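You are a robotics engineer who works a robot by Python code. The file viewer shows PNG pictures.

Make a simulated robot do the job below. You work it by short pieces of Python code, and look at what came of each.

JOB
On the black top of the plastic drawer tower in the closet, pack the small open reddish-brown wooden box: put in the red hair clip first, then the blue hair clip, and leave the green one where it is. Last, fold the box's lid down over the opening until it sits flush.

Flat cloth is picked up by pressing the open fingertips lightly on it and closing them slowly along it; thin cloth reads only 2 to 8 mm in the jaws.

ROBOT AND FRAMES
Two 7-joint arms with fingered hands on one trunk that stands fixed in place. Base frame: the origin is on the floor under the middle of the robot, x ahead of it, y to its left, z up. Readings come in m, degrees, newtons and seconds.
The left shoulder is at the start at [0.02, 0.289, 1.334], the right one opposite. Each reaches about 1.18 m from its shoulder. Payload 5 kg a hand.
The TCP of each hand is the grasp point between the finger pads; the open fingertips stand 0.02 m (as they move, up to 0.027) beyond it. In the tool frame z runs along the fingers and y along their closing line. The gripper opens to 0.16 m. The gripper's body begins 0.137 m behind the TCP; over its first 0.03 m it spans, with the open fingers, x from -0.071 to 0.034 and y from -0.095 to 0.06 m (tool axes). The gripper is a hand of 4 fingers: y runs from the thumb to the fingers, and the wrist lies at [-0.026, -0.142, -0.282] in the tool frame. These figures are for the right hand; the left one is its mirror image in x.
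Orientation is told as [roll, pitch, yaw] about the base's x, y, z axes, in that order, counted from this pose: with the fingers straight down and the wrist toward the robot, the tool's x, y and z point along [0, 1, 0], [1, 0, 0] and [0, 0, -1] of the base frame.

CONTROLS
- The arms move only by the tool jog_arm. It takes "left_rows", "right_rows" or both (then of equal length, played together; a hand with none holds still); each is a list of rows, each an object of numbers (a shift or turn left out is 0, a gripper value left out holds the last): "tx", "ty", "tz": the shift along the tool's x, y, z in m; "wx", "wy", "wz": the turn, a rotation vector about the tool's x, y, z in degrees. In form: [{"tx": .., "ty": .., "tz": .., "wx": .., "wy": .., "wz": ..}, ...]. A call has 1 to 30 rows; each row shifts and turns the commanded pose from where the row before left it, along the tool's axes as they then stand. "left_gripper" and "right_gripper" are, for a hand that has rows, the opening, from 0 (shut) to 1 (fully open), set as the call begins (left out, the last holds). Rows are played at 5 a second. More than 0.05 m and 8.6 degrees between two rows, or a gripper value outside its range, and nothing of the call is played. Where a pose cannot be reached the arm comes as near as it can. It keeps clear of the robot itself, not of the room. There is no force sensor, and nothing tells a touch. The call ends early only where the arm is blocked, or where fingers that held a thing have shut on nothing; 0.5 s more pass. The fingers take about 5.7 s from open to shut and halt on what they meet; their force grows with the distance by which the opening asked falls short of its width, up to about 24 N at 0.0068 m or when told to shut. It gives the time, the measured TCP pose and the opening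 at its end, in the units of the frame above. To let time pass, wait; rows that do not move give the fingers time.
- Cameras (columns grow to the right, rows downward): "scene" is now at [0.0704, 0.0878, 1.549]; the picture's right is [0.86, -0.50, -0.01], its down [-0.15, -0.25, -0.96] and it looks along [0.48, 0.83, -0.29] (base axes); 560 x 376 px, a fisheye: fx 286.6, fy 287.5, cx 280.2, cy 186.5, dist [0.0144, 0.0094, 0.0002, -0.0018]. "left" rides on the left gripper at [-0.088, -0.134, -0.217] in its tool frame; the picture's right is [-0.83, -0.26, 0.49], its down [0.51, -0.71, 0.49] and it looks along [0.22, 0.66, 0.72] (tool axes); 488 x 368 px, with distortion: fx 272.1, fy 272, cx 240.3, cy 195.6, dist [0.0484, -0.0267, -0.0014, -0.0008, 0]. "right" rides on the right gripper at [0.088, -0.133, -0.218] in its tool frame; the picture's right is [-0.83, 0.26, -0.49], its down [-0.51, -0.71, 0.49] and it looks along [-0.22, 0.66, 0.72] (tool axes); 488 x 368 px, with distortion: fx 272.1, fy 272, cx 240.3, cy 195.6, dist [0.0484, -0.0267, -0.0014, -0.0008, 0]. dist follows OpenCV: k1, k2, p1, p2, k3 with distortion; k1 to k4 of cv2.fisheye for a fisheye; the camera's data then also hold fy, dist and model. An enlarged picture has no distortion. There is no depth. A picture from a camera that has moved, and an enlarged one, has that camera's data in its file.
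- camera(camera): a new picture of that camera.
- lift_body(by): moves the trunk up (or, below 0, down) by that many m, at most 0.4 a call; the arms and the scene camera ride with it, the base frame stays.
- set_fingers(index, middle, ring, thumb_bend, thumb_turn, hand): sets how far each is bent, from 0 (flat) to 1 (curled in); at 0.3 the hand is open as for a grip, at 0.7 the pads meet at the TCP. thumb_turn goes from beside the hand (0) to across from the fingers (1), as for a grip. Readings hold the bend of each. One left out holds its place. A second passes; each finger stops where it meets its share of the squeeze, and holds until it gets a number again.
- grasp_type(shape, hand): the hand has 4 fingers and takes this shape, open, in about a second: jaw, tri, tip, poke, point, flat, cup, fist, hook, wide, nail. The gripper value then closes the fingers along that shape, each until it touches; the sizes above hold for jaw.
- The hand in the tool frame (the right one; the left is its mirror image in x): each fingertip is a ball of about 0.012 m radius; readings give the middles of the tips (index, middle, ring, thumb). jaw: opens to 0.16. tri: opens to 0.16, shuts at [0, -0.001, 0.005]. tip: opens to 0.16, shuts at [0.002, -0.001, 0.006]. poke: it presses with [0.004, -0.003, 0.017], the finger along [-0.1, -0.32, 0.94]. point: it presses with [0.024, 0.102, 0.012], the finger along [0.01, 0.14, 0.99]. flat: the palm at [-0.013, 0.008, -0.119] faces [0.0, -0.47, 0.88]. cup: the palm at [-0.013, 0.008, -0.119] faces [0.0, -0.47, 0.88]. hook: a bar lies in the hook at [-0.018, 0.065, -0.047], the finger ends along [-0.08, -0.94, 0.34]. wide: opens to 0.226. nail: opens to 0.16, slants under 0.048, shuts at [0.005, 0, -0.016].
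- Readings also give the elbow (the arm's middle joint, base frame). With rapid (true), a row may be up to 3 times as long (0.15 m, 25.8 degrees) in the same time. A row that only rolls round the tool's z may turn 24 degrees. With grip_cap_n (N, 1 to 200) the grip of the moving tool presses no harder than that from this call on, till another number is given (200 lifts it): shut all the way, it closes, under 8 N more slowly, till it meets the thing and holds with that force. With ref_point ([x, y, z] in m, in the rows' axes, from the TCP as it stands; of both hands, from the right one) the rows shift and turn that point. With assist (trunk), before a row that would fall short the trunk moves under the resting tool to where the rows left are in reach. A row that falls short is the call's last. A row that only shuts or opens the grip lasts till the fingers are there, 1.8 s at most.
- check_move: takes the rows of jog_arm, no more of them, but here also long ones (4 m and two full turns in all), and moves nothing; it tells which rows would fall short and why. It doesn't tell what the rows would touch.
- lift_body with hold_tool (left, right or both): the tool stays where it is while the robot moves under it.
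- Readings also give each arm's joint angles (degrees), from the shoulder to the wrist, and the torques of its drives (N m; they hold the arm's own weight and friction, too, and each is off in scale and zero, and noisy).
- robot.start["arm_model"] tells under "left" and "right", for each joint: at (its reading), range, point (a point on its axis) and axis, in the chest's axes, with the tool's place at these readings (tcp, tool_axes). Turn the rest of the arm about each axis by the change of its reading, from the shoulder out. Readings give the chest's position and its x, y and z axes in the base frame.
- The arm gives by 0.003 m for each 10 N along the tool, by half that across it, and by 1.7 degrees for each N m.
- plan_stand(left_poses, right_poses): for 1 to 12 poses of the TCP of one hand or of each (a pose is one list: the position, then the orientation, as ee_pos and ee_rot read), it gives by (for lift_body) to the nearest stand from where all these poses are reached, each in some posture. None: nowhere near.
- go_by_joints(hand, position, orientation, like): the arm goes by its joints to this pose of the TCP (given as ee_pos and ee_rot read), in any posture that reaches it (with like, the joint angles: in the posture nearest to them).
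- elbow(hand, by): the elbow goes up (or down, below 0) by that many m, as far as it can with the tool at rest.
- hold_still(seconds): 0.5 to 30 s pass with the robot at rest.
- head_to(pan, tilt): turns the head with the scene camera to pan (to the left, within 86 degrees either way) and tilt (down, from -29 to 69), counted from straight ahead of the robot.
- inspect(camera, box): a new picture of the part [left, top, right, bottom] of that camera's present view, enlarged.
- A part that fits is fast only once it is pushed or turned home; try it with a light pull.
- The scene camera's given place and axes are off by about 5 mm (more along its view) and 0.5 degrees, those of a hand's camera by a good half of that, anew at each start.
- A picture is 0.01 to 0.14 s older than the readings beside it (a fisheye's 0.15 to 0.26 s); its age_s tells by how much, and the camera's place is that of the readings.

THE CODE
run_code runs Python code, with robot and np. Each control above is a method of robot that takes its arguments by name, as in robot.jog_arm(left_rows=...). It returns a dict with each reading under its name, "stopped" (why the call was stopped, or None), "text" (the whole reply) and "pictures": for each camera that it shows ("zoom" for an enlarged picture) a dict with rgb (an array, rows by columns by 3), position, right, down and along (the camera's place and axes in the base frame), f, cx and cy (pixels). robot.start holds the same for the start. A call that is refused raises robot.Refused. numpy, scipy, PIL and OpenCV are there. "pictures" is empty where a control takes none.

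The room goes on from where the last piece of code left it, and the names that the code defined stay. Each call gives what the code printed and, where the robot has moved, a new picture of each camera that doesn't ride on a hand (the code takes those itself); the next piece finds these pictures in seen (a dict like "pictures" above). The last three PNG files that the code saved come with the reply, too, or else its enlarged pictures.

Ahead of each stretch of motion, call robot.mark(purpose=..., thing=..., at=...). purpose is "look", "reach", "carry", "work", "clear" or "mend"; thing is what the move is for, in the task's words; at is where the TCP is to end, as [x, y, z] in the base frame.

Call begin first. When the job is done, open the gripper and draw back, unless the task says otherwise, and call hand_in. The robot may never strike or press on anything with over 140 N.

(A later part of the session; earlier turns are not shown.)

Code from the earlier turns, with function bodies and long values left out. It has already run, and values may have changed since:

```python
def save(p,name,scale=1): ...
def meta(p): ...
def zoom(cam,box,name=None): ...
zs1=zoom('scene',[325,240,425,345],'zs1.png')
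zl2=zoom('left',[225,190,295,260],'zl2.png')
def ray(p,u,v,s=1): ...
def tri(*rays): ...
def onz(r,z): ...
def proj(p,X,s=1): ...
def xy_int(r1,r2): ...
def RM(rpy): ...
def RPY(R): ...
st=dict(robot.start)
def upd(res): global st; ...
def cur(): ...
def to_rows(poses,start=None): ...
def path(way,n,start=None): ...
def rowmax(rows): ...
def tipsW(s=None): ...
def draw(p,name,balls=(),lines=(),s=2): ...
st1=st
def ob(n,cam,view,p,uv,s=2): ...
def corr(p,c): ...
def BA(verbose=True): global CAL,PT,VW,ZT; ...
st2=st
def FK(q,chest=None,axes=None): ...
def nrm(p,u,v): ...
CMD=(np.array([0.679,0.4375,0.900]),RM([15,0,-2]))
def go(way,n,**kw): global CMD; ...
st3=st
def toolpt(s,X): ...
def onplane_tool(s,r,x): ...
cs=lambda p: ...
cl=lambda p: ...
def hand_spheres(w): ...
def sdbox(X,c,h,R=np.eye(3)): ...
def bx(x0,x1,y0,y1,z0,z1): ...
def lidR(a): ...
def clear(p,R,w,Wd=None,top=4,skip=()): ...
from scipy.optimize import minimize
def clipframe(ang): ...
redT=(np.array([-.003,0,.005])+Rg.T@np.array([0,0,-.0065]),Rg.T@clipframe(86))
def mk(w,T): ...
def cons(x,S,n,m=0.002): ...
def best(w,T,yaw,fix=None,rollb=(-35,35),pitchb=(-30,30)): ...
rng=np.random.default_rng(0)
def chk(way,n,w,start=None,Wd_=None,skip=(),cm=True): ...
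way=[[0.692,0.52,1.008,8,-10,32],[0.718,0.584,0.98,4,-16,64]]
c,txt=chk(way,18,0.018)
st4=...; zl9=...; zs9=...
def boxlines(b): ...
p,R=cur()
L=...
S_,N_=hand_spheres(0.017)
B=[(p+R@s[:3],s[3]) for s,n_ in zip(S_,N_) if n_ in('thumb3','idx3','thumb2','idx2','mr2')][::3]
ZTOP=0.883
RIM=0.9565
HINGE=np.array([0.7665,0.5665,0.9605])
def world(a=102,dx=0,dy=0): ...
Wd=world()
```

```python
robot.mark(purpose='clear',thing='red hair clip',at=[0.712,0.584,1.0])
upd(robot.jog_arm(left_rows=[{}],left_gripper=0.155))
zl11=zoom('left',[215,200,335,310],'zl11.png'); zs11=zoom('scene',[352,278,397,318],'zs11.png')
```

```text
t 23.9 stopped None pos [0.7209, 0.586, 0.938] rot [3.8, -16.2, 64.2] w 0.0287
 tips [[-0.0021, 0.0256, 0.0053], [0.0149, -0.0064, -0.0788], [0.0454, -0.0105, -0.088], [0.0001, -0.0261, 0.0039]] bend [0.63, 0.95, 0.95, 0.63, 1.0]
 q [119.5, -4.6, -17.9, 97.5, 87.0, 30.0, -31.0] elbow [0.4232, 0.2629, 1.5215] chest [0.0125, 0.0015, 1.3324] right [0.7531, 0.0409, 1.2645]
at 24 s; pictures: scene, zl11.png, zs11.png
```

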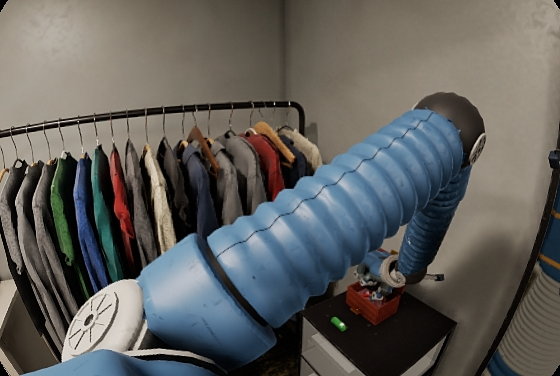

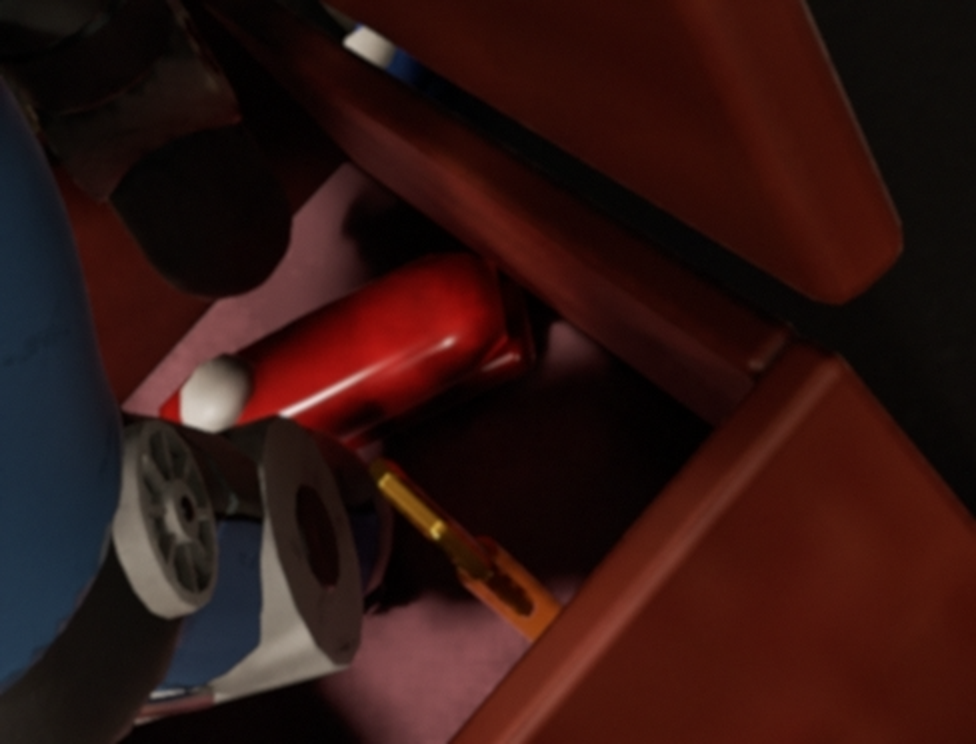

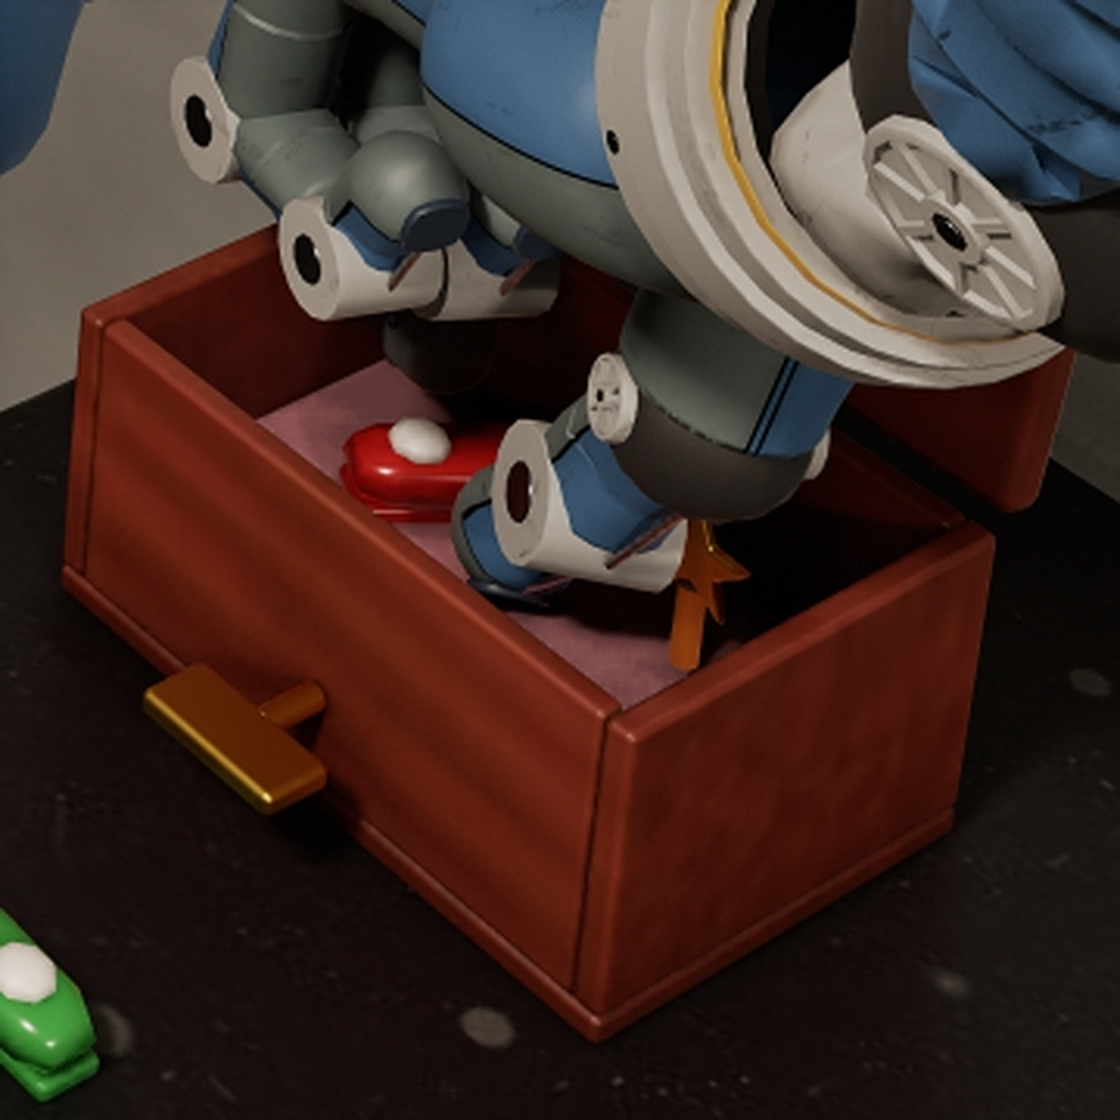

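```python
go([[0.716,0.587,0.965,4,-16,64],[0.711,0.592,1.0,2,-14,61]],7)
zl12=zoom('left',[175,130,375,360],'zl12.png'); st6=st
way=[[0.708,0.665,1.02,-10,-8,45],[0.75,0.708,1.0,-20,-3,30],[0.784,0.701,0.962,-22,-2,24.5]]
c,txt=chk(way,16,0.078)
if c>0.008 and txt.startswith('every row'):
    robot.mark(purpose='reach',thing='blue hair clip',at=[0.794,0.681,0.902])
    go(way,16,left_gripper=0.455); st7=st
    zl13=zoom('left',[205,195,345,365],'zl13.png'); zs13=zoom('scene',[325,245,415,335],'zs13.png')
```

```text
rowmax (np.float64(0.013283980903490906), np.float64(1.590914702092746))
t 25.9 stopped None pos [0.7114, 0.5905, 0.9991] rot [2.3, -14.3, 60.9] w 0.0265
 tips [[-0.003, 0.025, 0.0058], [0.0163, -0.0047, -0.0742], [0.0452, -0.0112, -0.0871], [-0.0002, -0.0263, 0.0051]] bend [0.63, 0.93, 0.95, 0.63, 1.0]
 q [127.9, -3.7, -19.7, 103.4, 80.4, 24.6, -30.5] elbow [0.3933, 0.2717, 1.5841] chest [0.0117, 0.0031, 1.3325] right [0.7534, 0.0407, 1.2641]
 err [ 0.0004 -0.0015 -0.0009] [ 0.3 -0.3 -0.1] tq [60.34, -3.81, -10.02, -21.0, -0.5, 4.88, 0.9]
min clearance (0.0213, 'lid', 'idx2') at row 1 rowmax (np.float64(0.018668868236571056), np.float64(5.564895141382606))
every row is in reach
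left fingertips at the last pose, as now bent (base frame): [[0.809, 0.706, 0.961], [0.76, 0.735, 1.027], [0.741, 0.762, 1.028], [0.761, 0.688, 0.959]]
rowmax (np.float64(0.018668868236571056), np.float64(5.564895141382606))
t 30.4 stopped None pos [0.7843, 0.6998, 0.9658] rot [-21.8, -2.2, 24.0] w 0.0676
 tips [[0.0, 0.0492, 0.007], [0.0163, -0.0047, -0.0742], [0.0452, -0.0112, -0.0871], [-0.0002, -0.0501, 0.0048]] bend [0.51, 0.93, 0.95, 0.57, 1.0]
 q [125.0, 53.2, 5.6, 72.1, 10.8, -12.9, -32.7] elbow [0.2603, 0.6434, 1.4609] chest [0.0114, 0.0063, 1.3322] right [0.7532, 0.0411, 1.2645]
 err [ 0.0003 -0.0012  0.0038] [ 0.2 -0.2 -0.5] tq [56.6, -17.02, 8.59, -22.37, 1.04, 1.81, 0.62]
at 30 s; pictures: scene, zl12.png, zl13.png, zs13.png
```

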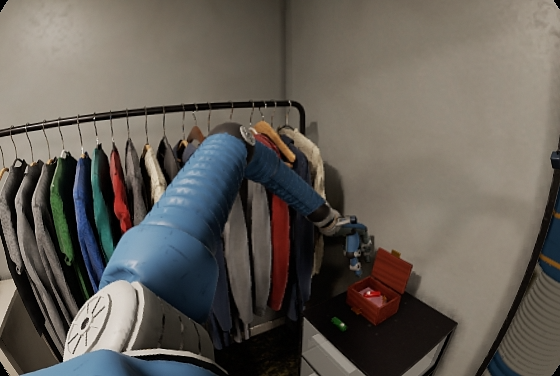

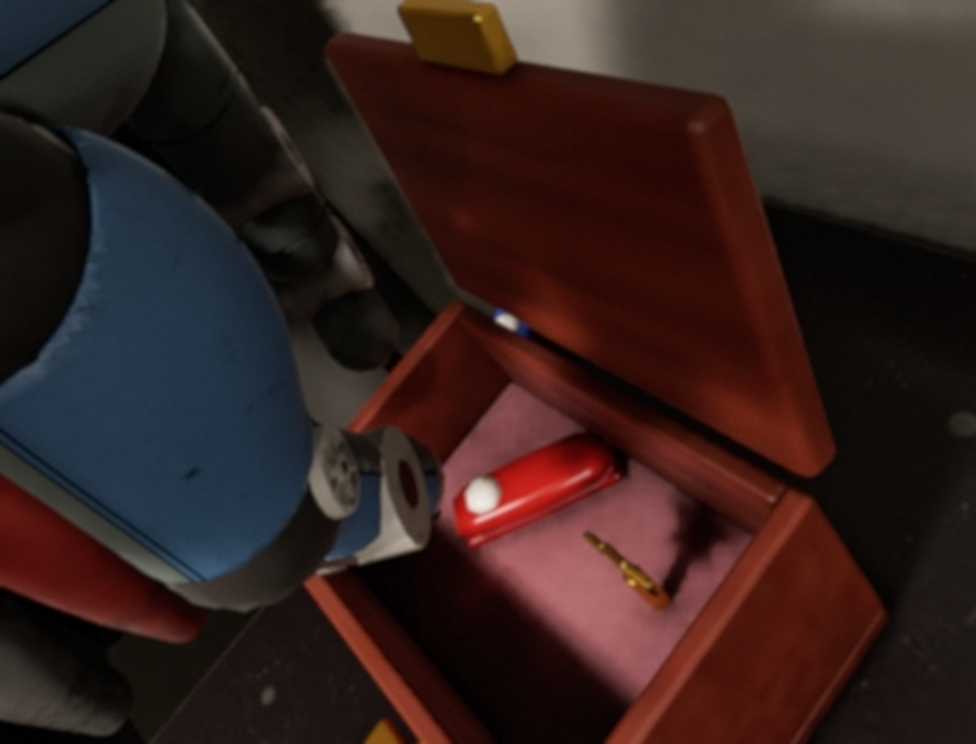

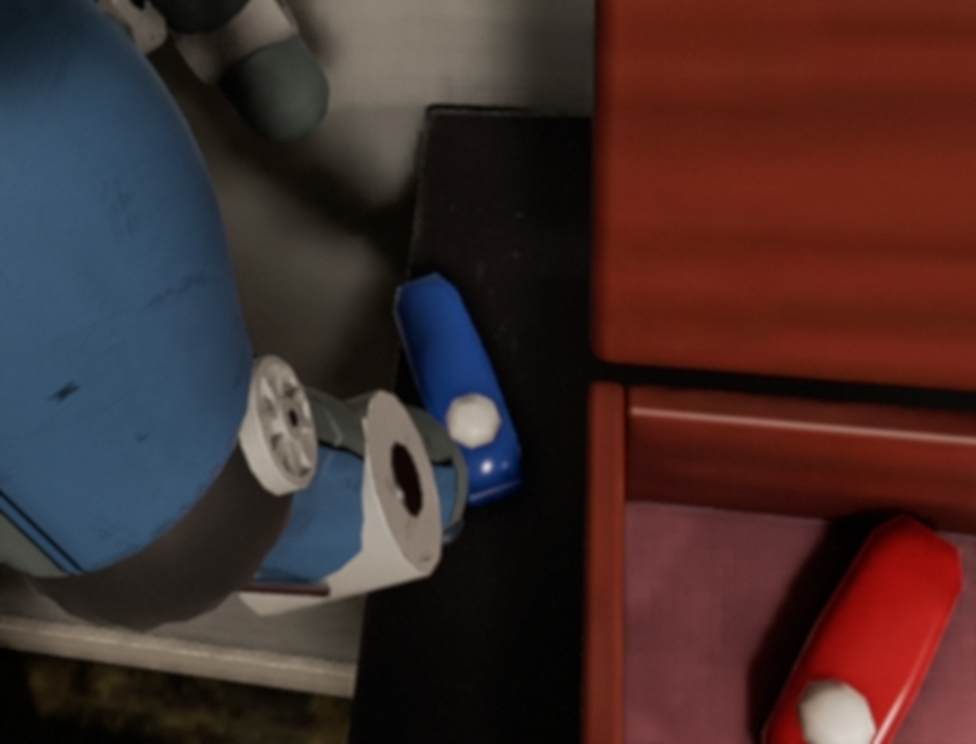

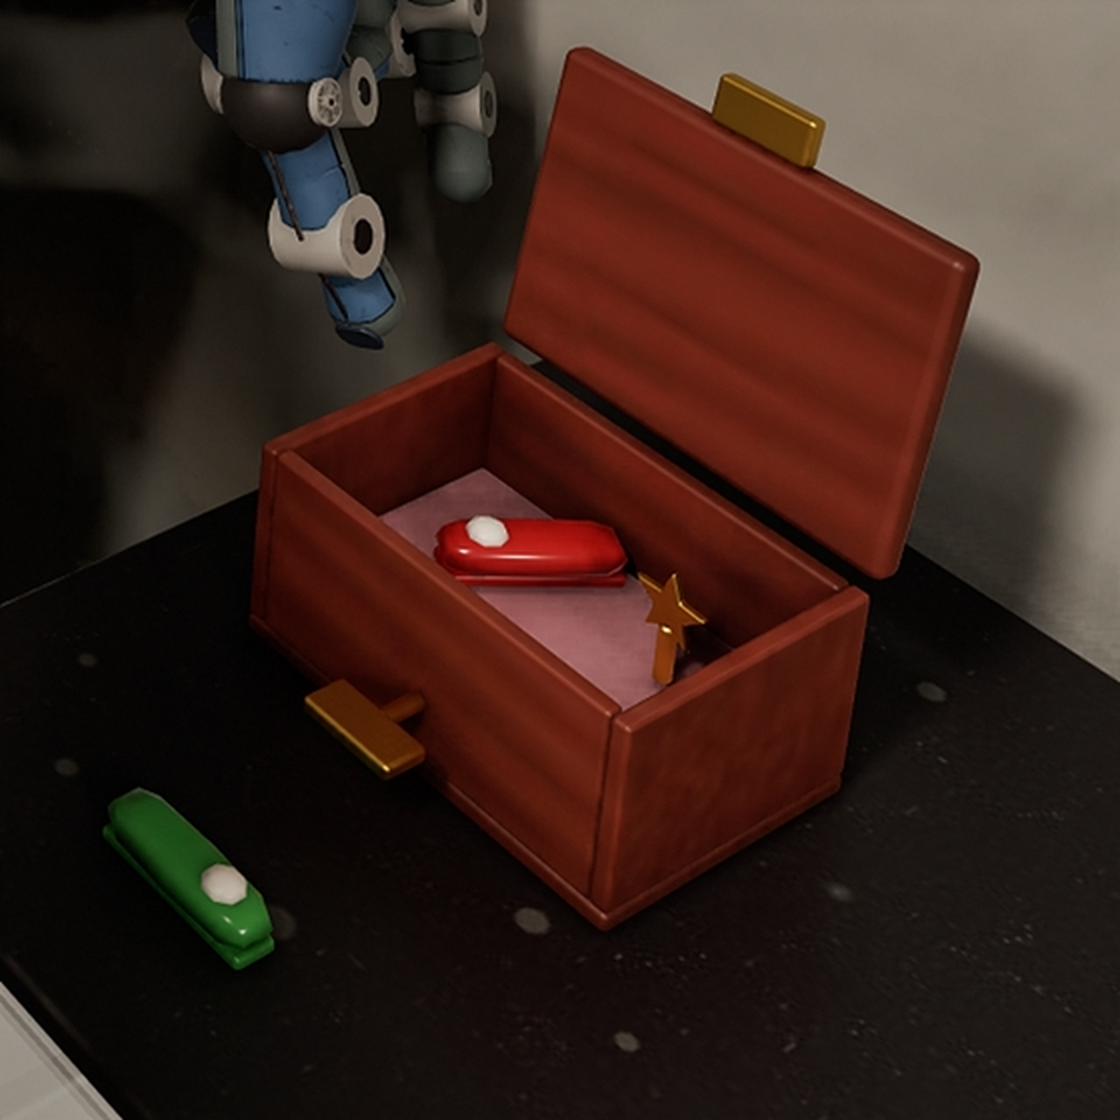

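```python
zl14=zoom('left',[262,245,322,320],'zl14.png')
ob('bluepearl','left','l0',zl2,(392,428)); ob('bluepearl','left','l7',zl13,(473,420))
ob('red2','left','l7',zl13,(836,716)); ob('red2','left','l6',zl12,(482,495)); ob('red2','scene','s7',zs13,(486,531))
ob('spot7','left','l6',zl12,(964,424)); ob('spot3','left','l6',zl12,(267,695)); ob('BRbot','left','l6',zl12,(888,618)); ob('BRtop','left','l6',zl12,(812,496)); ob('starL','left','l6',zl12,(586,534)); ob('floorBL','left','l6',zl12,(512,382))
ob('BLtop','left','l7',zl13,(593,383)); ob('BLtop','left','l6',zl12,(453,301))
for n,uv in {'spot7':(931,691),'spot1':(532,920),'spot2':(627,1041),'spot3':(88,660),'greenpearl':(224,884),'BLtop':(495,343),'floorBL':(484,469)}.items(): ob(n,'scene','s7',zs13,uv)
ob('thumbIP7','scene','s7',zs13,(363,235)); ob('thumbIP7','left','l7',zl13,(406,479)); ob('thumbMP7','scene','s7',zs13,(332,102)); ob('thumbMP7','left','l7',zl13,(293,416))
ob('bFL','left','l7',zl13,(398,288)); ob('bFL','left','l0',zl2,(265,352)); ob('bFR','left','l7',zl13,(436,272)); ob('bFR','left','l0',zl2,(295,314))
ob('towerBL','left','l7',zl13,(428,108)); ob('towerBL','left','l0',zl2,(220,152))
BA(False)
for n in ['bluepearl','bFL','bFR','red2','BLtop','floorBL','towerBL','FLtop','FRtop','BRtop']: print(n,PT[n])
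print(toolpt(st7,PT['thumbIP7']),toolpt(st7,PT['thumbMP7']),VW['l7'])
p_,R_,_,_=FK(st['left_joint angles']); print('FK est',p_-[-.0075,-.0026,.0074])
bp=onz(ray(cl(zl13),473,420,2),ZT+0.0165); far=onz(ray(cl(zl13),417,280,2),ZT+0.0115); d=(far-bp)[:2]; print(bp,far,np.linalg.norm(d),np.degrees(np.arctan2(d[1],d[0])))
ang=np.degrees(np.arctan2(d[1],d[0])); BC=np.r_[bp[:2]+d/np.linalg.norm(d)*0.015,ZT]; print(BC)
T=tipsW(); draw(cl(zl13),'a.png',[(T[0],.012),(T[3],.012)],boxlines((BC+[0,0,.006],np.array([.03,.009,.006]),clipframe(ang))))
```

```text
cost 17.12721023588051 147 ZT 0.8807826215759719 0.001459252159631878
scene [-0.0014 -0.0004 -0.0079] [-0.0524  0.1258  0.1498]
left [0.0013 0.0025 0.0016] [-0.2449  0.2381 -0.0418]
right [0.0006 0.0006 0.0012] [-0.0786  0.1092 -0.0547]
bluepearl [0.7759 0.67   0.8986]
bFL [0.8138 0.6937 0.8934]
bFR [0.8197 0.6842 0.8925]
red2 [0.7139 0.5961 0.9271]
BLtop [0.7623 0.6408 0.9548]
floorBL [0.7559 0.6338 0.91  ]
towerBL [0.8946 0.697  0.8673]
FLtop [0.6555 0.6403 0.9549]
FRtop [0.6542 0.4944 0.955 ]
BRtop [0.7632 0.4933 0.9547]
[-0.0139 -0.0648 -0.0276] [-0.0226 -0.0716 -0.0814] [ 0.0002 -0.     -0.     -0.0001  0.0003 -0.    ]
FK est [0.7846 0.7009 0.9663]
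[0.7764 0.6704 0.8973] [0.8169 0.6895 0.8923] 0.04478341635929293 25.345971136169535
[0.79   0.6768 0.8808]
at 30 s; pictures: zl14.png, a.png
```

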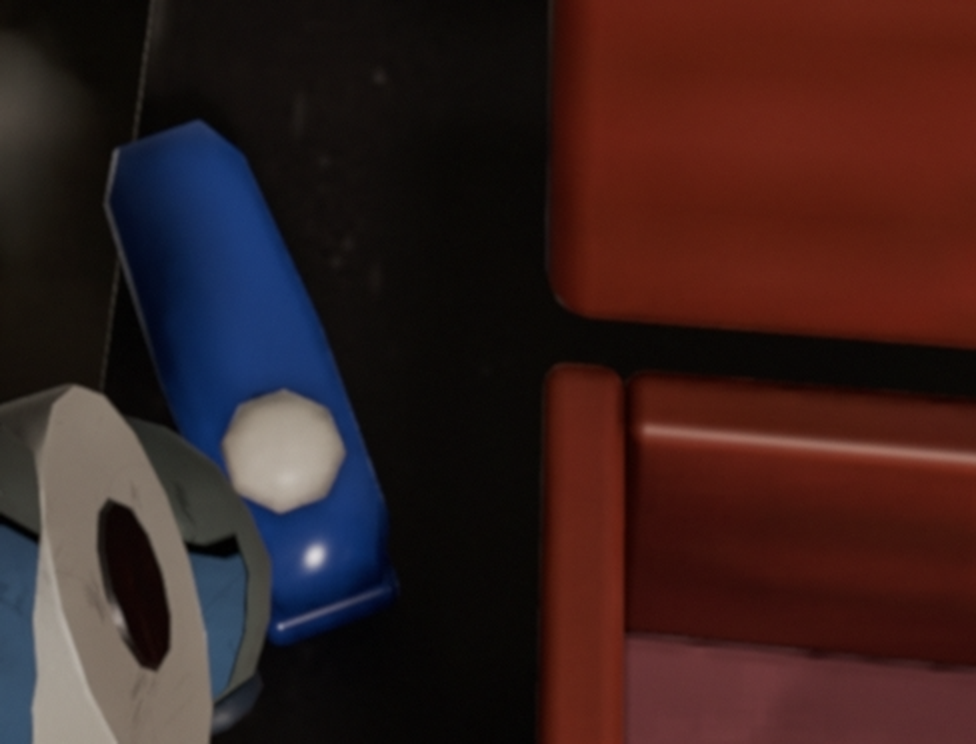

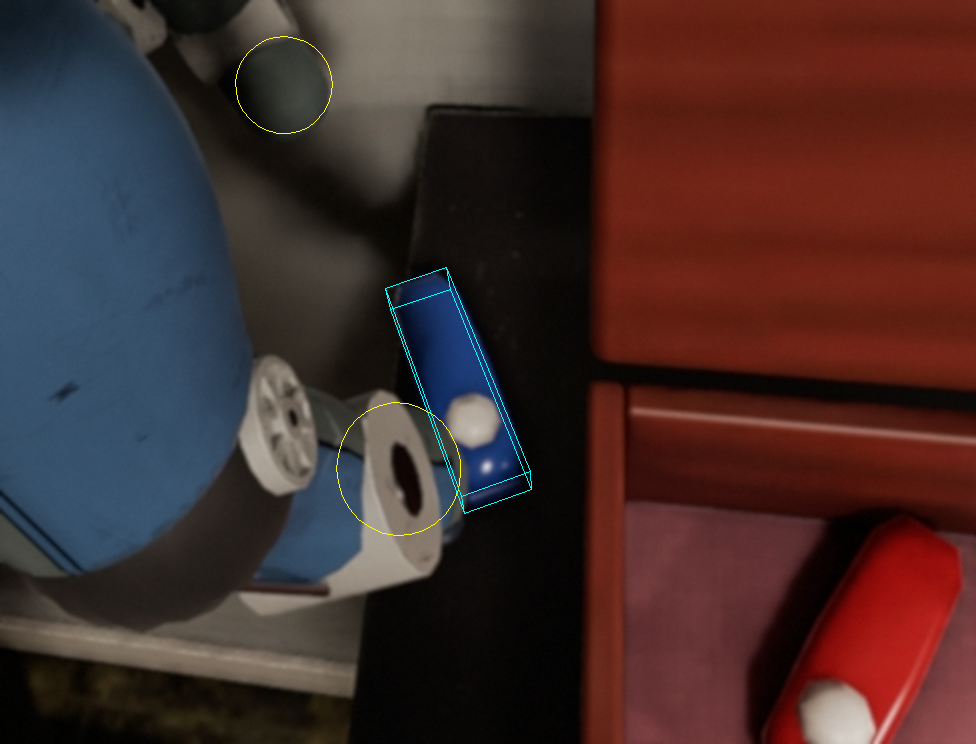

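```python
print(clear([0.789,0.681,0.9005],RM([-27,0,24.5]),0.07,Wd,5))
way=[[0.7885,0.682,0.911,-27,0,25]]
c,txt=chk(way,8,0.072)
if txt.startswith('every row'):
    go(way,8,left_gripper=0.43); st8=st; T=tipsW(); print(T)
    zl15=zoom('left',[205,180,345,350]); draw(cl(zl15),'a.png',[(T[0],.012),(T[3],.012),(T[0]-[0,0,.013],.003),(T[3]-[0,0,.013],.003)],boxlines((BC+[0,0,.006],np.array([.03,.009,.006]),clipframe(ang))))
    zs15=zoom('scene',[335,245,395,305],'zs15.png')
```

```text
[(0.0021, 'table', 'idx3'), (0.007, 'left', 'thumb3'), (0.0095, 'back', 'thumb3'), (0.012, 'floor', 'thumb3'), (0.0372, 'lid', 'thumb2')]
min clearance (0.0072, 'left', 'thumb3') at row 8 rowmax (np.float64(0.009386090445316192), np.float64(0.9284059165066909))
every row is in reach
left fingertips at the last pose, as now bent (base frame): [[0.834, 0.699, 0.908], [0.764, 0.722, 0.972], [0.745, 0.748, 0.971], [0.744, 0.658, 0.909]]
rowmax (np.float64(0.009386090445316192), np.float64(0.9284059165066909))
t 32.3 stopped None pos [0.7888, 0.68, 0.9132] rot [-26.6, 0.0, 24.9] w 0.0676
 tips [[0.0005, 0.0475, 0.0073], [0.0163, -0.0047, -0.0742], [0.0452, -0.0112, -0.0871], [0.0005, -0.0474, 0.0051]] bend [0.52, 0.93, 0.95, 0.55, 1.0]
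 q [114.3, 56.2, 16.2, 68.1, 13.1, -14.3, -35.0] elbow [0.2716, 0.656, 1.4088] chest [0.0114, 0.0064, 1.3322] right [0.7531, 0.0411, 1.2647]
 err [ 0.0003 -0.002   0.0022] [ 0.4  0.  -0.1] tq [56.26, -12.09, 10.16, -20.45, 1.44, 1.04, 0.82]
[[0.8331 0.6974 0.9064]
 [0.7644 0.7214 0.9722]
 [0.7452 0.7473 0.9708]
 [0.7466 0.6584 0.9084]]
at 32 s; pictures: scene, a.png, zs15.png
```

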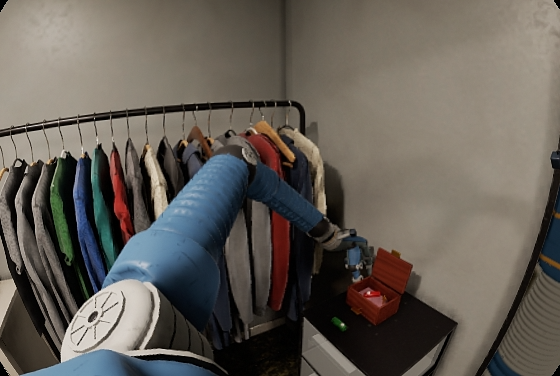

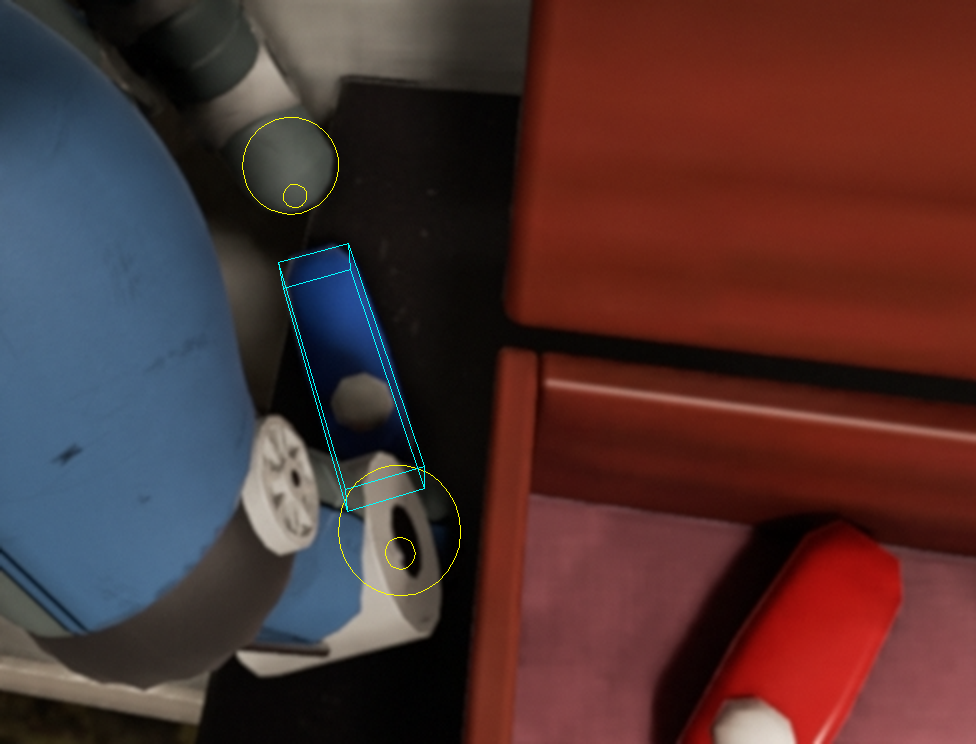

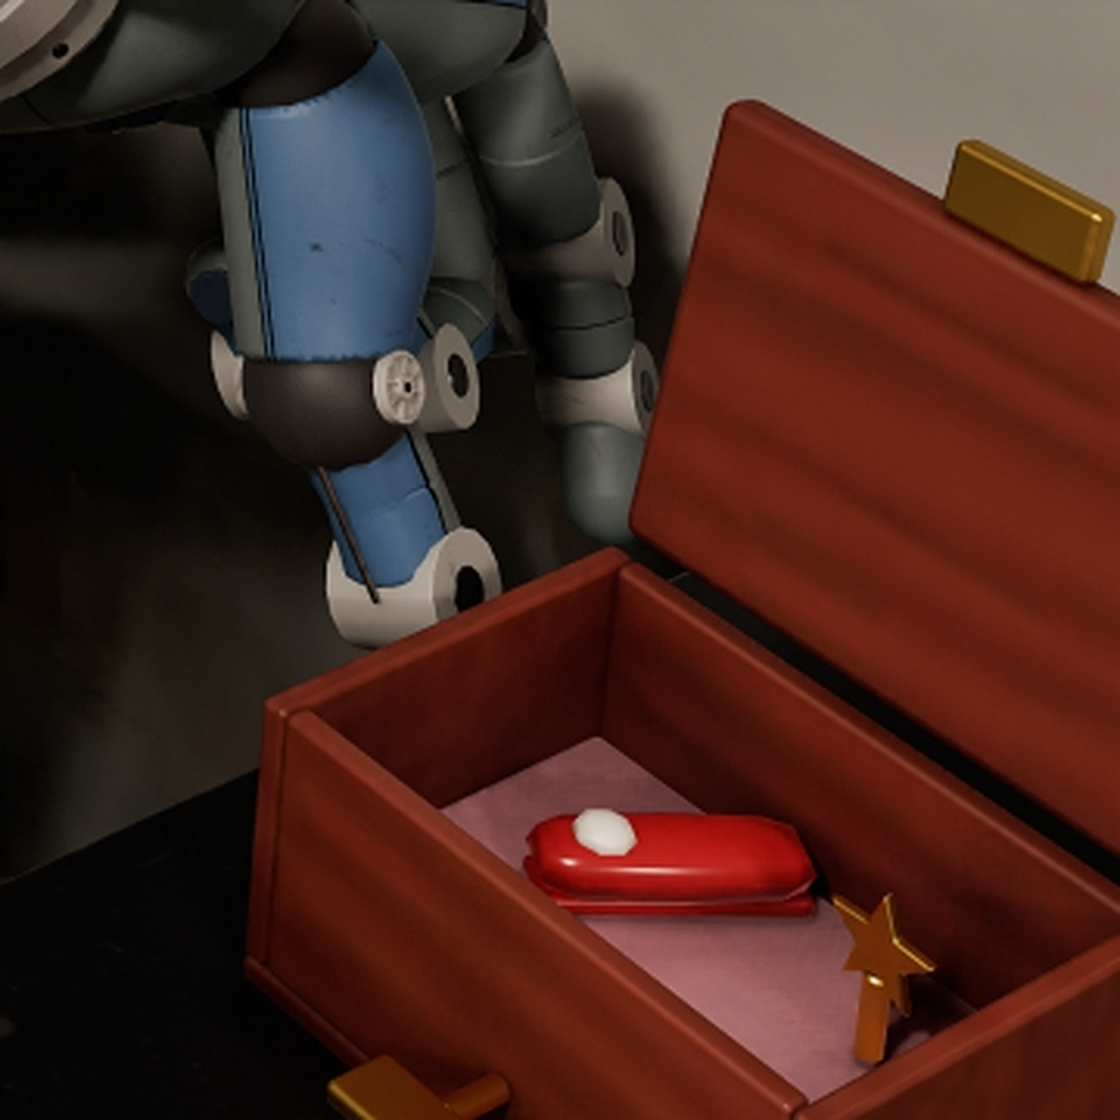

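```python
go([[0.788,0.6828,0.899,-27,0,25.3]],3); print(tipsW())
zl16=zoom('left',[205,180,345,350],'zl16.png')
upd(robot.jog_arm(left_rows=[{}],left_gripper=0.0,grip_cap_n=6)); st9=st; T=tipsW(); print(T,st['left_joint torques'])
zl17=zoom('left',[205,180,345,350]); draw(cl(zl17),'a.png',[(T[0],.012),(T[3],.012)],boxlines((BC+[0,0,.006],np.array([.03,.009,.006]),clipframe(ang))))
```

```text
rowmax (np.float64(0.005438952584148889), np.float64(0.13555555555555138))
t 33.3 stopped None pos [0.7888, 0.6808, 0.9029] rot [-26.6, 0.0, 24.9] w 0.0677
 tips [[0.0005, 0.0475, 0.0073], [0.0163, -0.0047, -0.0742], [0.0452, -0.0112, -0.0871], [0.0005, -0.0474, 0.0051]] bend [0.52, 0.93, 0.95, 0.54, 1.0]
 q [112.0, 56.4, 18.1, 67.1, 13.4, -14.3, -35.9] elbow [0.2704, 0.6581, 1.3959] chest [0.0115, 0.0064, 1.3322] right [0.7532, 0.0413, 1.2645]
 err [ 0.0008 -0.002   0.0039] [ 0.4  0.  -0.4] tq [55.39, -10.88, 9.1, -18.58, 1.24, 0.86, 0.65]
[[0.8331 0.6982 0.8961]
 [0.7644 0.7222 0.9619]
 [0.7452 0.7481 0.9605]
 [0.7466 0.6592 0.8981]]
t 34.7 stopped None pos [0.7884, 0.6806, 0.903] rot [-26.7, 0.1, 24.9] w 0.0518
 tips [[-0.0005, 0.0387, 0.0072], [0.0146, -0.006, -0.0809], [0.0448, -0.0113, -0.0946], [0.0004, -0.0382, 0.0044]] bend [0.56, 0.96, 0.98, 0.58, 1.0]
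 q [112.1, 56.5, 18.0, 67.2, 13.4, -14.2, -35.8] elbow [0.2704, 0.6581, 1.3959] chest [0.0113, 0.0062, 1.3322] right [0.7531, 0.0412, 1.2646]
[[0.825  0.6935 0.8967]
 [0.7623 0.7229 0.9687]
 [0.7435 0.7507 0.9674]
 [0.7544 0.663  0.899 ]] [55.82, -10.45, 7.56, -20.48, 1.11, 0.74, 0.77]
at 35 s; pictures: scene, zl16.png, a.png
```

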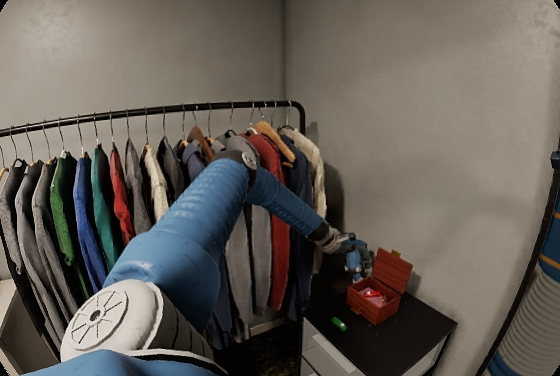

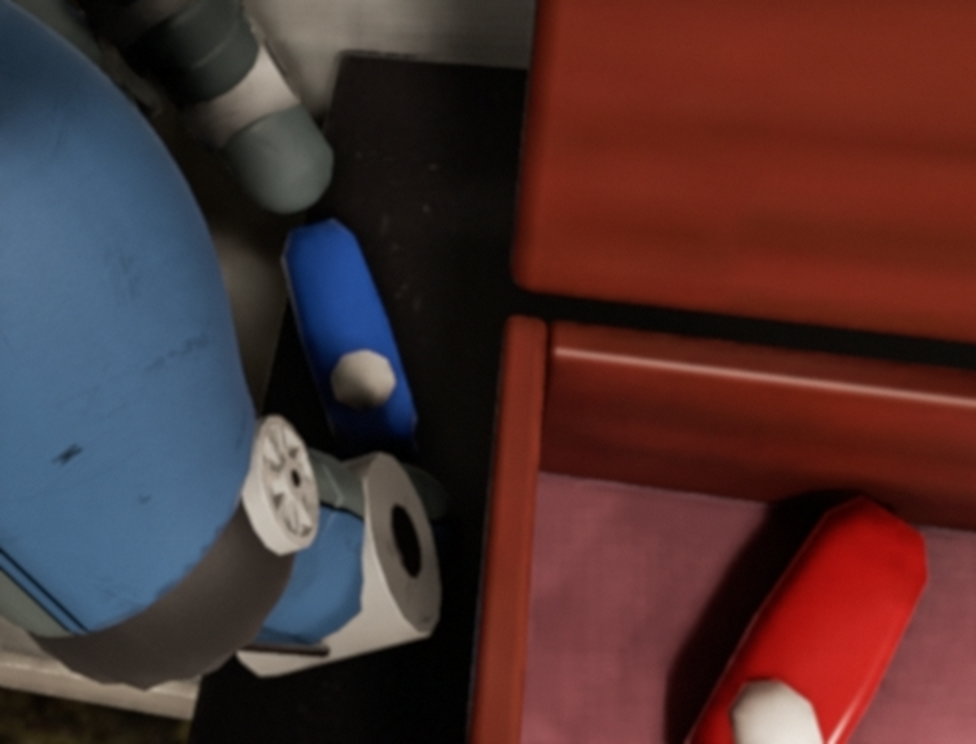

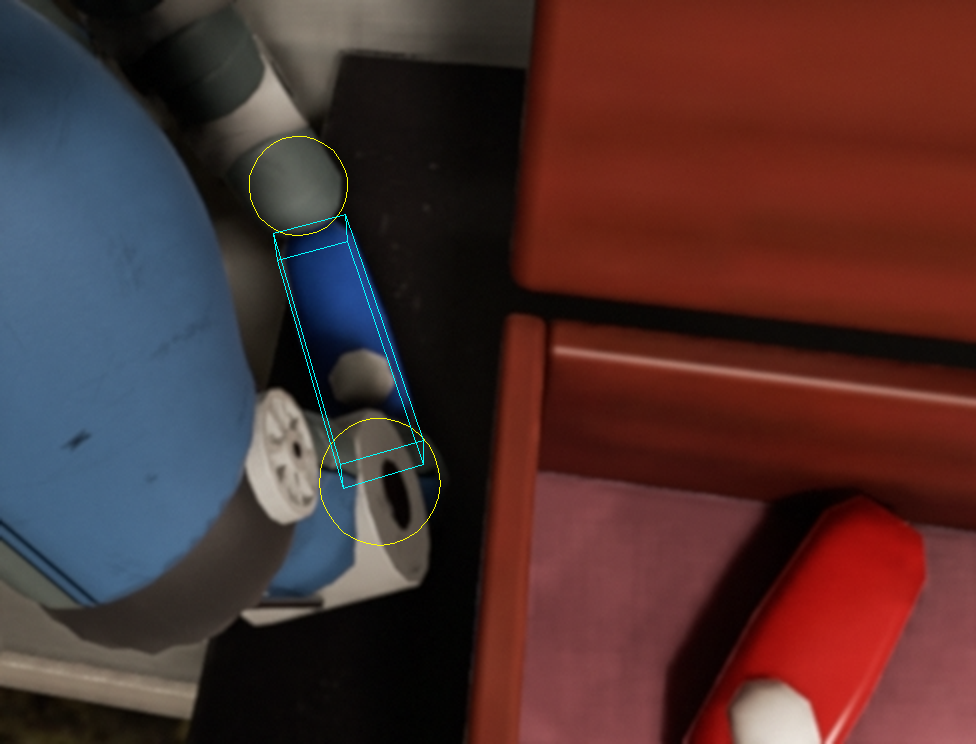

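```python
robot.mark(purpose='carry',thing='blue hair clip',at=[0.68,0.567,0.94])
zA=zoom('left',[225,200,305,300],'a.png')
go([[0.788,0.6828,0.912,-27,0,25.3]],3); T=tipsW(); print(T)
zB=zoom('left',[225,200,305,300],'b.png')
```

```text
rowmax (np.float64(0.005874074074074031), np.float64(3.215703206353058e-15))
t 35.9 stopped None pos [0.7892, 0.6819, 0.9134] rot [-26.7, 0.0, 25.0] w 0.0516
 tips [[-0.0005, 0.0387, 0.0072], [0.0154, -0.0049, -0.0873], [0.0446, -0.0095, -0.0986], [0.0004, -0.0382, 0.0044]] bend [0.56, 0.99, 1.0, 0.58, 1.0]
 q [114.3, 56.2, 16.2, 68.2, 13.0, -14.3, -34.9] elbow [0.2682, 0.6564, 1.4074] chest [0.0115, 0.0064, 1.3322] right [0.7533, 0.0412, 1.2645]
 err [ 0.0012 -0.0009  0.0014] [ 0.3  0.  -0.3] tq [55.9, -12.1, 9.09, -20.9, 1.21, 0.89, 0.76]
[[0.8258 0.6949 0.9072]
 [0.7624 0.7278 0.9845]
 [0.745  0.7541 0.9814]
 [0.7553 0.6643 0.9093]]
at 36 s; pictures: scene, a.png, b.png
```

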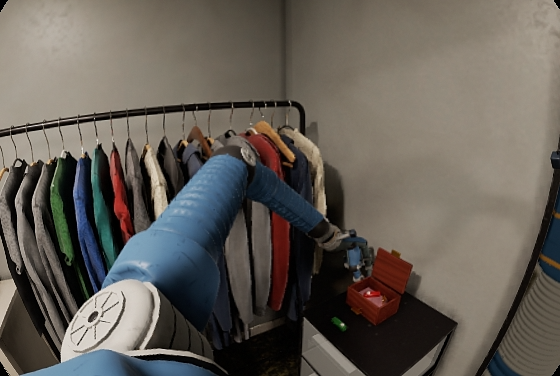

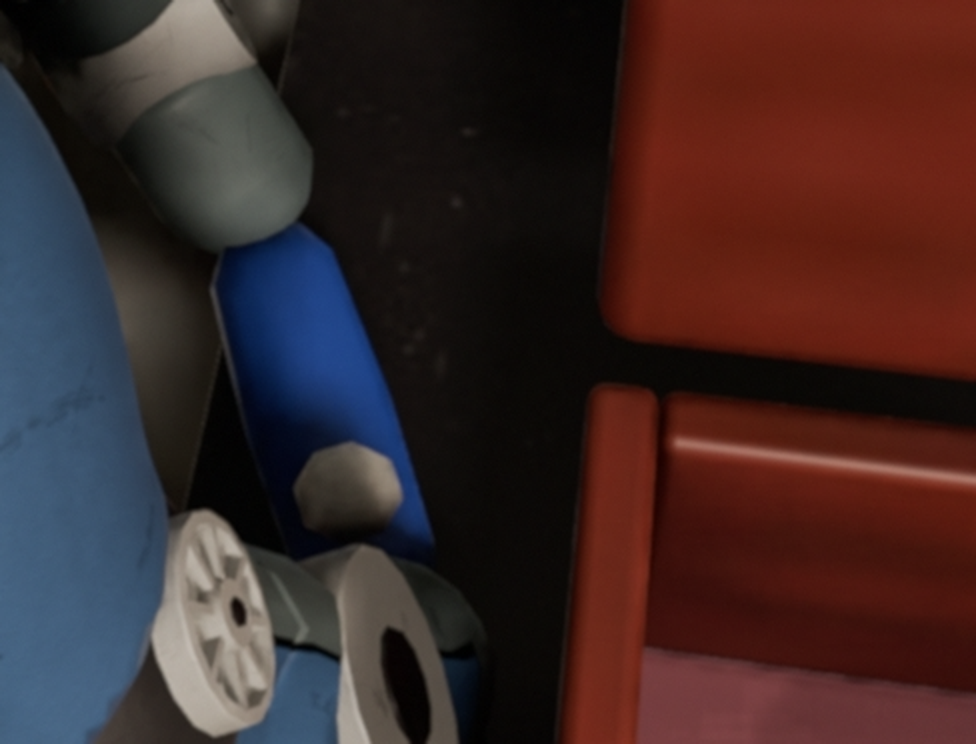

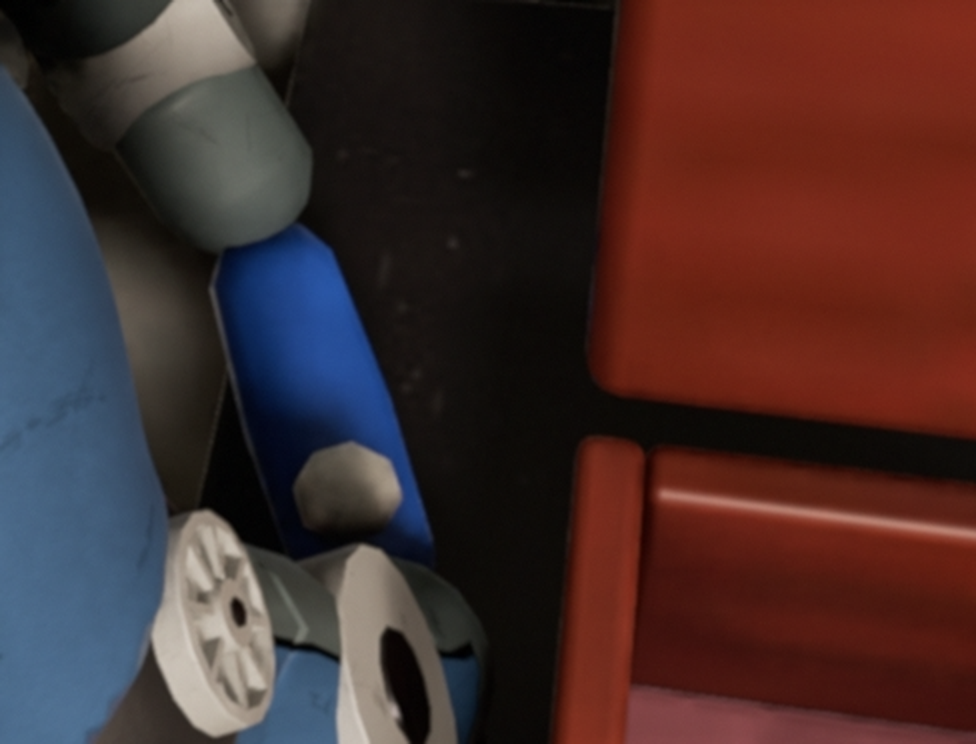

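```python
def hand_spheres(w):
    I=lambda a:np.array([np.interp(w,[0.017,0.0435,0.075,0.16],[p[k] for p in a]) for k in range(3)])
    tt=I([(0,-.019,.004),(0,-.0345,.004),(0,-.05,.005),(0,-.093,.003)]); ip=I([(.001,-.033,-.024),(.001,-.0495,-.025),(.001,-.0648,-.027),(0,-.082,-.028)]); mp=I([(0,-.055,-.078),(0,-.063,-.079),(0,-.0716,-.081),(0,-.065,-.08)])
    it=I([(-.003,.0195,.006),(-.003,.032,.006),(0,.049,.007),(0,.091,.005)]); dip=I([(-.004,.034,-.016),(-.004,.046,-.016),(-.003,.061,-.016),(-.005,.083,-.02)]); pip=I([(-.008,.052,-.05),(-.008,.061,-.051),(-.007,.07,-.053),(-.009,.073,-.055)])
    mcp=np.array([-.015,.051,-.122]); S=[];N=[]
    def cap(n,a,b,r1,r2,hw=0,k=7):
        for t in np.linspace(0,1,k):
            for s in ([-hw,hw] if hw else [0]):
                S.append(np.r_[np.array(a)*(1-t)+np.array(b)*t+[s,0,0],r1*(1-t)+r2*t]);N.append(n)
    cap('thumb3',tt,ip,.012,.012); cap('thumb2',ip,mp,.012,.014,.005); cap('thumb1',mp,(-.003,-.035,-.14),.018,.026,.006)
    cap('idx3',it,dip,.012,.011); cap('idx2',dip,pip,.011,.012,.005); cap('idx1',pip,mcp,.012,.018,.005)
    for x in (.017,.047):
        cap('mr1',(x,.049,-.122),(x,.038,-.06),.018,.013,.003); cap('mr2',(x,.038,-.06),(x,0,-.062),.013,.012,.004); cap('mr3',(x,0,-.062),(x,-.008,-.085),.012,.012)
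    for x in (-.014,.02,.052): cap('palm',(x,.04,-.13),(x*.8+.006,-.07,-.215),.025,.03)
    cap('wrist',(.026,-.09,-.24),(.026,-.142,-.282),.055,.055); cap('cam',(-.088,-.134,-.225),(-.02,-.11,-.24),.022,.012)
    return np.array(S),N
ZTOP=0.882; RIM=0.9555; HINGE=np.array([0.7665,0.567,0.9595]); Wd=world(dy=0.0005); Wd['floor']=bx(.66,.76,.5,.635,ZTOP,.911)
Wd['red']=(np.array([.727,.589,.919]),np.array([.03,.009,.008]),clipframe(-27))
Rb=RM(st9['left_ee_rot']); blueT=(Rb.T@(np.array([.7897,.6767,.889])-st9['left_ee_pos']),Rb.T@clipframe(25.3))
S,n=mk(0.062,blueT)
for m in (0.001,0.003):
  for rb in [(-15,-14),(-8,-7),(-1,0)]:
    res=[]
    for k in range(4):
        x0=np.array([rng.uniform(.68,.69),.567,0.96,rb[0]/500,0,rng.uniform(80,95)/500]); com=lambda x:x[:3]+RM(x[3:]*500)@blueT[0]
        cc=[dict(type='ineq',fun=lambda x:100*cons(x,S,n,m)),dict(type='ineq',fun=lambda x:100*(.695-(x[:3]+S[n:,:3]@RM(x[3:]*500).T)[:,0]-.007))]
        s=minimize(lambda x:10*com(x)[2],x0,method='SLSQP',constraints=cc,bounds=[(.67,.70),(.55,.59),(.925,1.0),(rb[0]/500,rb[1]/500),(-.03,.03),(75/500,100/500)],options=dict(maxiter=100))
        if cons(s.x,S,n,m).min()>-3e-4: res.append((round(com(s.x)[2]-.918,4),np.round(np.r_[s.x[:3],s.x[3:]*500],4).tolist()))
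    for d,x in sorted(res)[:1]: print(m,d,x,clear(x[:3],RM(x[3:]),0.062,Wd,4))
way=[[0.783,0.684,0.965,-27,0,26],[0.735,0.668,1.005,-20,0,42],[0.69,0.595,1.005,-9,0,72],[0.68,0.568,0.98,-4,0,88]]
chk(way,24,0.055)
```

```text
0.001 0.0095 [0.6836, 0.5659, 0.9421, -14.0, 1.0268, 85.5749] [(0.001, 'right', 'thumb3'), (0.0011, 'front', 'thumb2'), (0.0011, 'left', 'idx2'), (0.0023, 'red', 'idx3')]
0.001 0.0085 [0.6832, 0.5662, 0.9411, -7.0, 0.8489, 82.7331] [(0.001, 'left', 'idx2'), (0.001, 'red', 'idx3'), (0.0011, 'front', 'thumb3'), (0.0011, 'right', 'thumb3')]
0.001 0.008 [0.6829, 0.5671, 0.9404, -0.0, 0.2389, 81.0911] [(0.001, 'front', 'thumb3'), (0.001, 'left', 'idx2'), (0.001, 'red', 'idx3'), (0.001, 'right', 'thumb3')]
0.003 0.0146 [0.684, 0.5686, 0.9471, -14.0, -2.4758, 86.7113] [(0.0029, 'left', 'idx2'), (0.003, 'front', 'thumb2'), (0.003, 'right', 'thumb3'), (0.0088, 'red', 'idx3')]
0.003 0.0139 [0.6835, 0.5686, 0.9465, -7.0, -2.1703, 98.54] [(0.003, 'front', 'idx2'), (0.003, 'left', 'idx3'), (0.003, 'right', 'thumb3'), (0.0148, 'red', 'idx3')]
0.003 0.0132 [0.6849, 0.5696, 0.9456, 0.0, -3.3821, 81.0255] [(0.003, 'front', 'thumb3'), (0.003, 'right', 'thumb3'), (0.0031, 'left', 'idx3'), (0.006, 'red', 'idx3')]
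min clearance (0.0116, 'left', 'thumb3') at row 1 rowmax (np.float64(0.01618306395833707), np.float64(4.904656560947961))
every row is in reach
left fingertips at the last pose, as now bent (base frame): [[0.681, 0.606, 0.975], [0.658, 0.562, 1.067], [0.627, 0.56, 1.077], [0.678, 0.529, 0.976]]
at 36 s; pictures: scene
```

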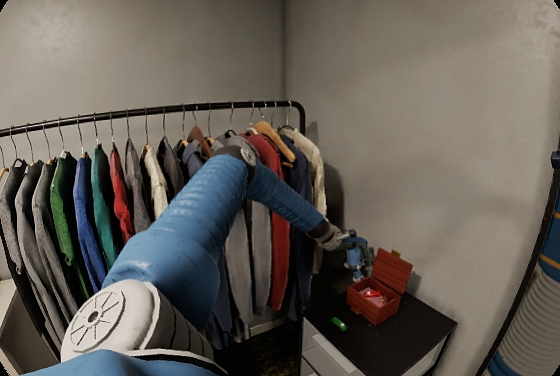

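```python
way=[[0.783,0.684,0.965,-27,0,26],[0.735,0.666,1.003,-21,0,42],[0.692,0.595,1.002,-13,0,70],[0.683,0.568,0.972,-10,0,85]]
c,txt=chk(way,24,0.055)
if c>0.005 and txt.startswith('every row'):
    go(way,24); st10=st; T=tipsW(); print(T)
    zl18=zoom('left',[175,130,375,366],'a.png'); zs18=zoom('scene',[335,255,415,335],'b.png')
```

```text
min clearance (0.0108, 'front', 'thumb3') at row 24 rowmax (np.float64(0.015942546506114447), np.float64(4.739384917878707))
every row is in reach
left fingertips at the last pose, as now bent (base frame): [[0.687, 0.606, 0.967], [0.652, 0.565, 1.057], [0.62, 0.563, 1.064], [0.68, 0.529, 0.969]]
rowmax (np.float64(0.015942546506114447), np.float64(4.739384917878707))
t 41.1 stopped None pos [0.6821, 0.5657, 0.9747] rot [-10.1, -0.5, 84.7] w 0.0512
 tips [[-0.0005, 0.0387, 0.0072], [0.0154, -0.0049, -0.0873], [0.0446, -0.0095, -0.0986], [0.0013, -0.0378, 0.0053]] bend [0.56, 0.99, 1.0, 0.58, 1.0]
 q [115.0, -23.6, -45.5, 103.8, 56.9, -15.4, 36.1] elbow [0.4088, 0.1343, 1.4855] chest [0.0117, 0.002, 1.332] right [0.7531, 0.0411, 1.2646]
 err [-0.0009 -0.0023  0.0027] [-0.1 -0.5 -0.3] tq [61.26, 0.26, -16.43, -11.96, -0.19, 4.29, 0.7]
[[0.6874 0.6041 0.968 ]
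 [0.6512 0.5629 1.0579]
 [0.6202 0.5611 1.0639]
 [0.6783 0.5281 0.9689]]
at 41 s; pictures: scene, a.png, b.png
```

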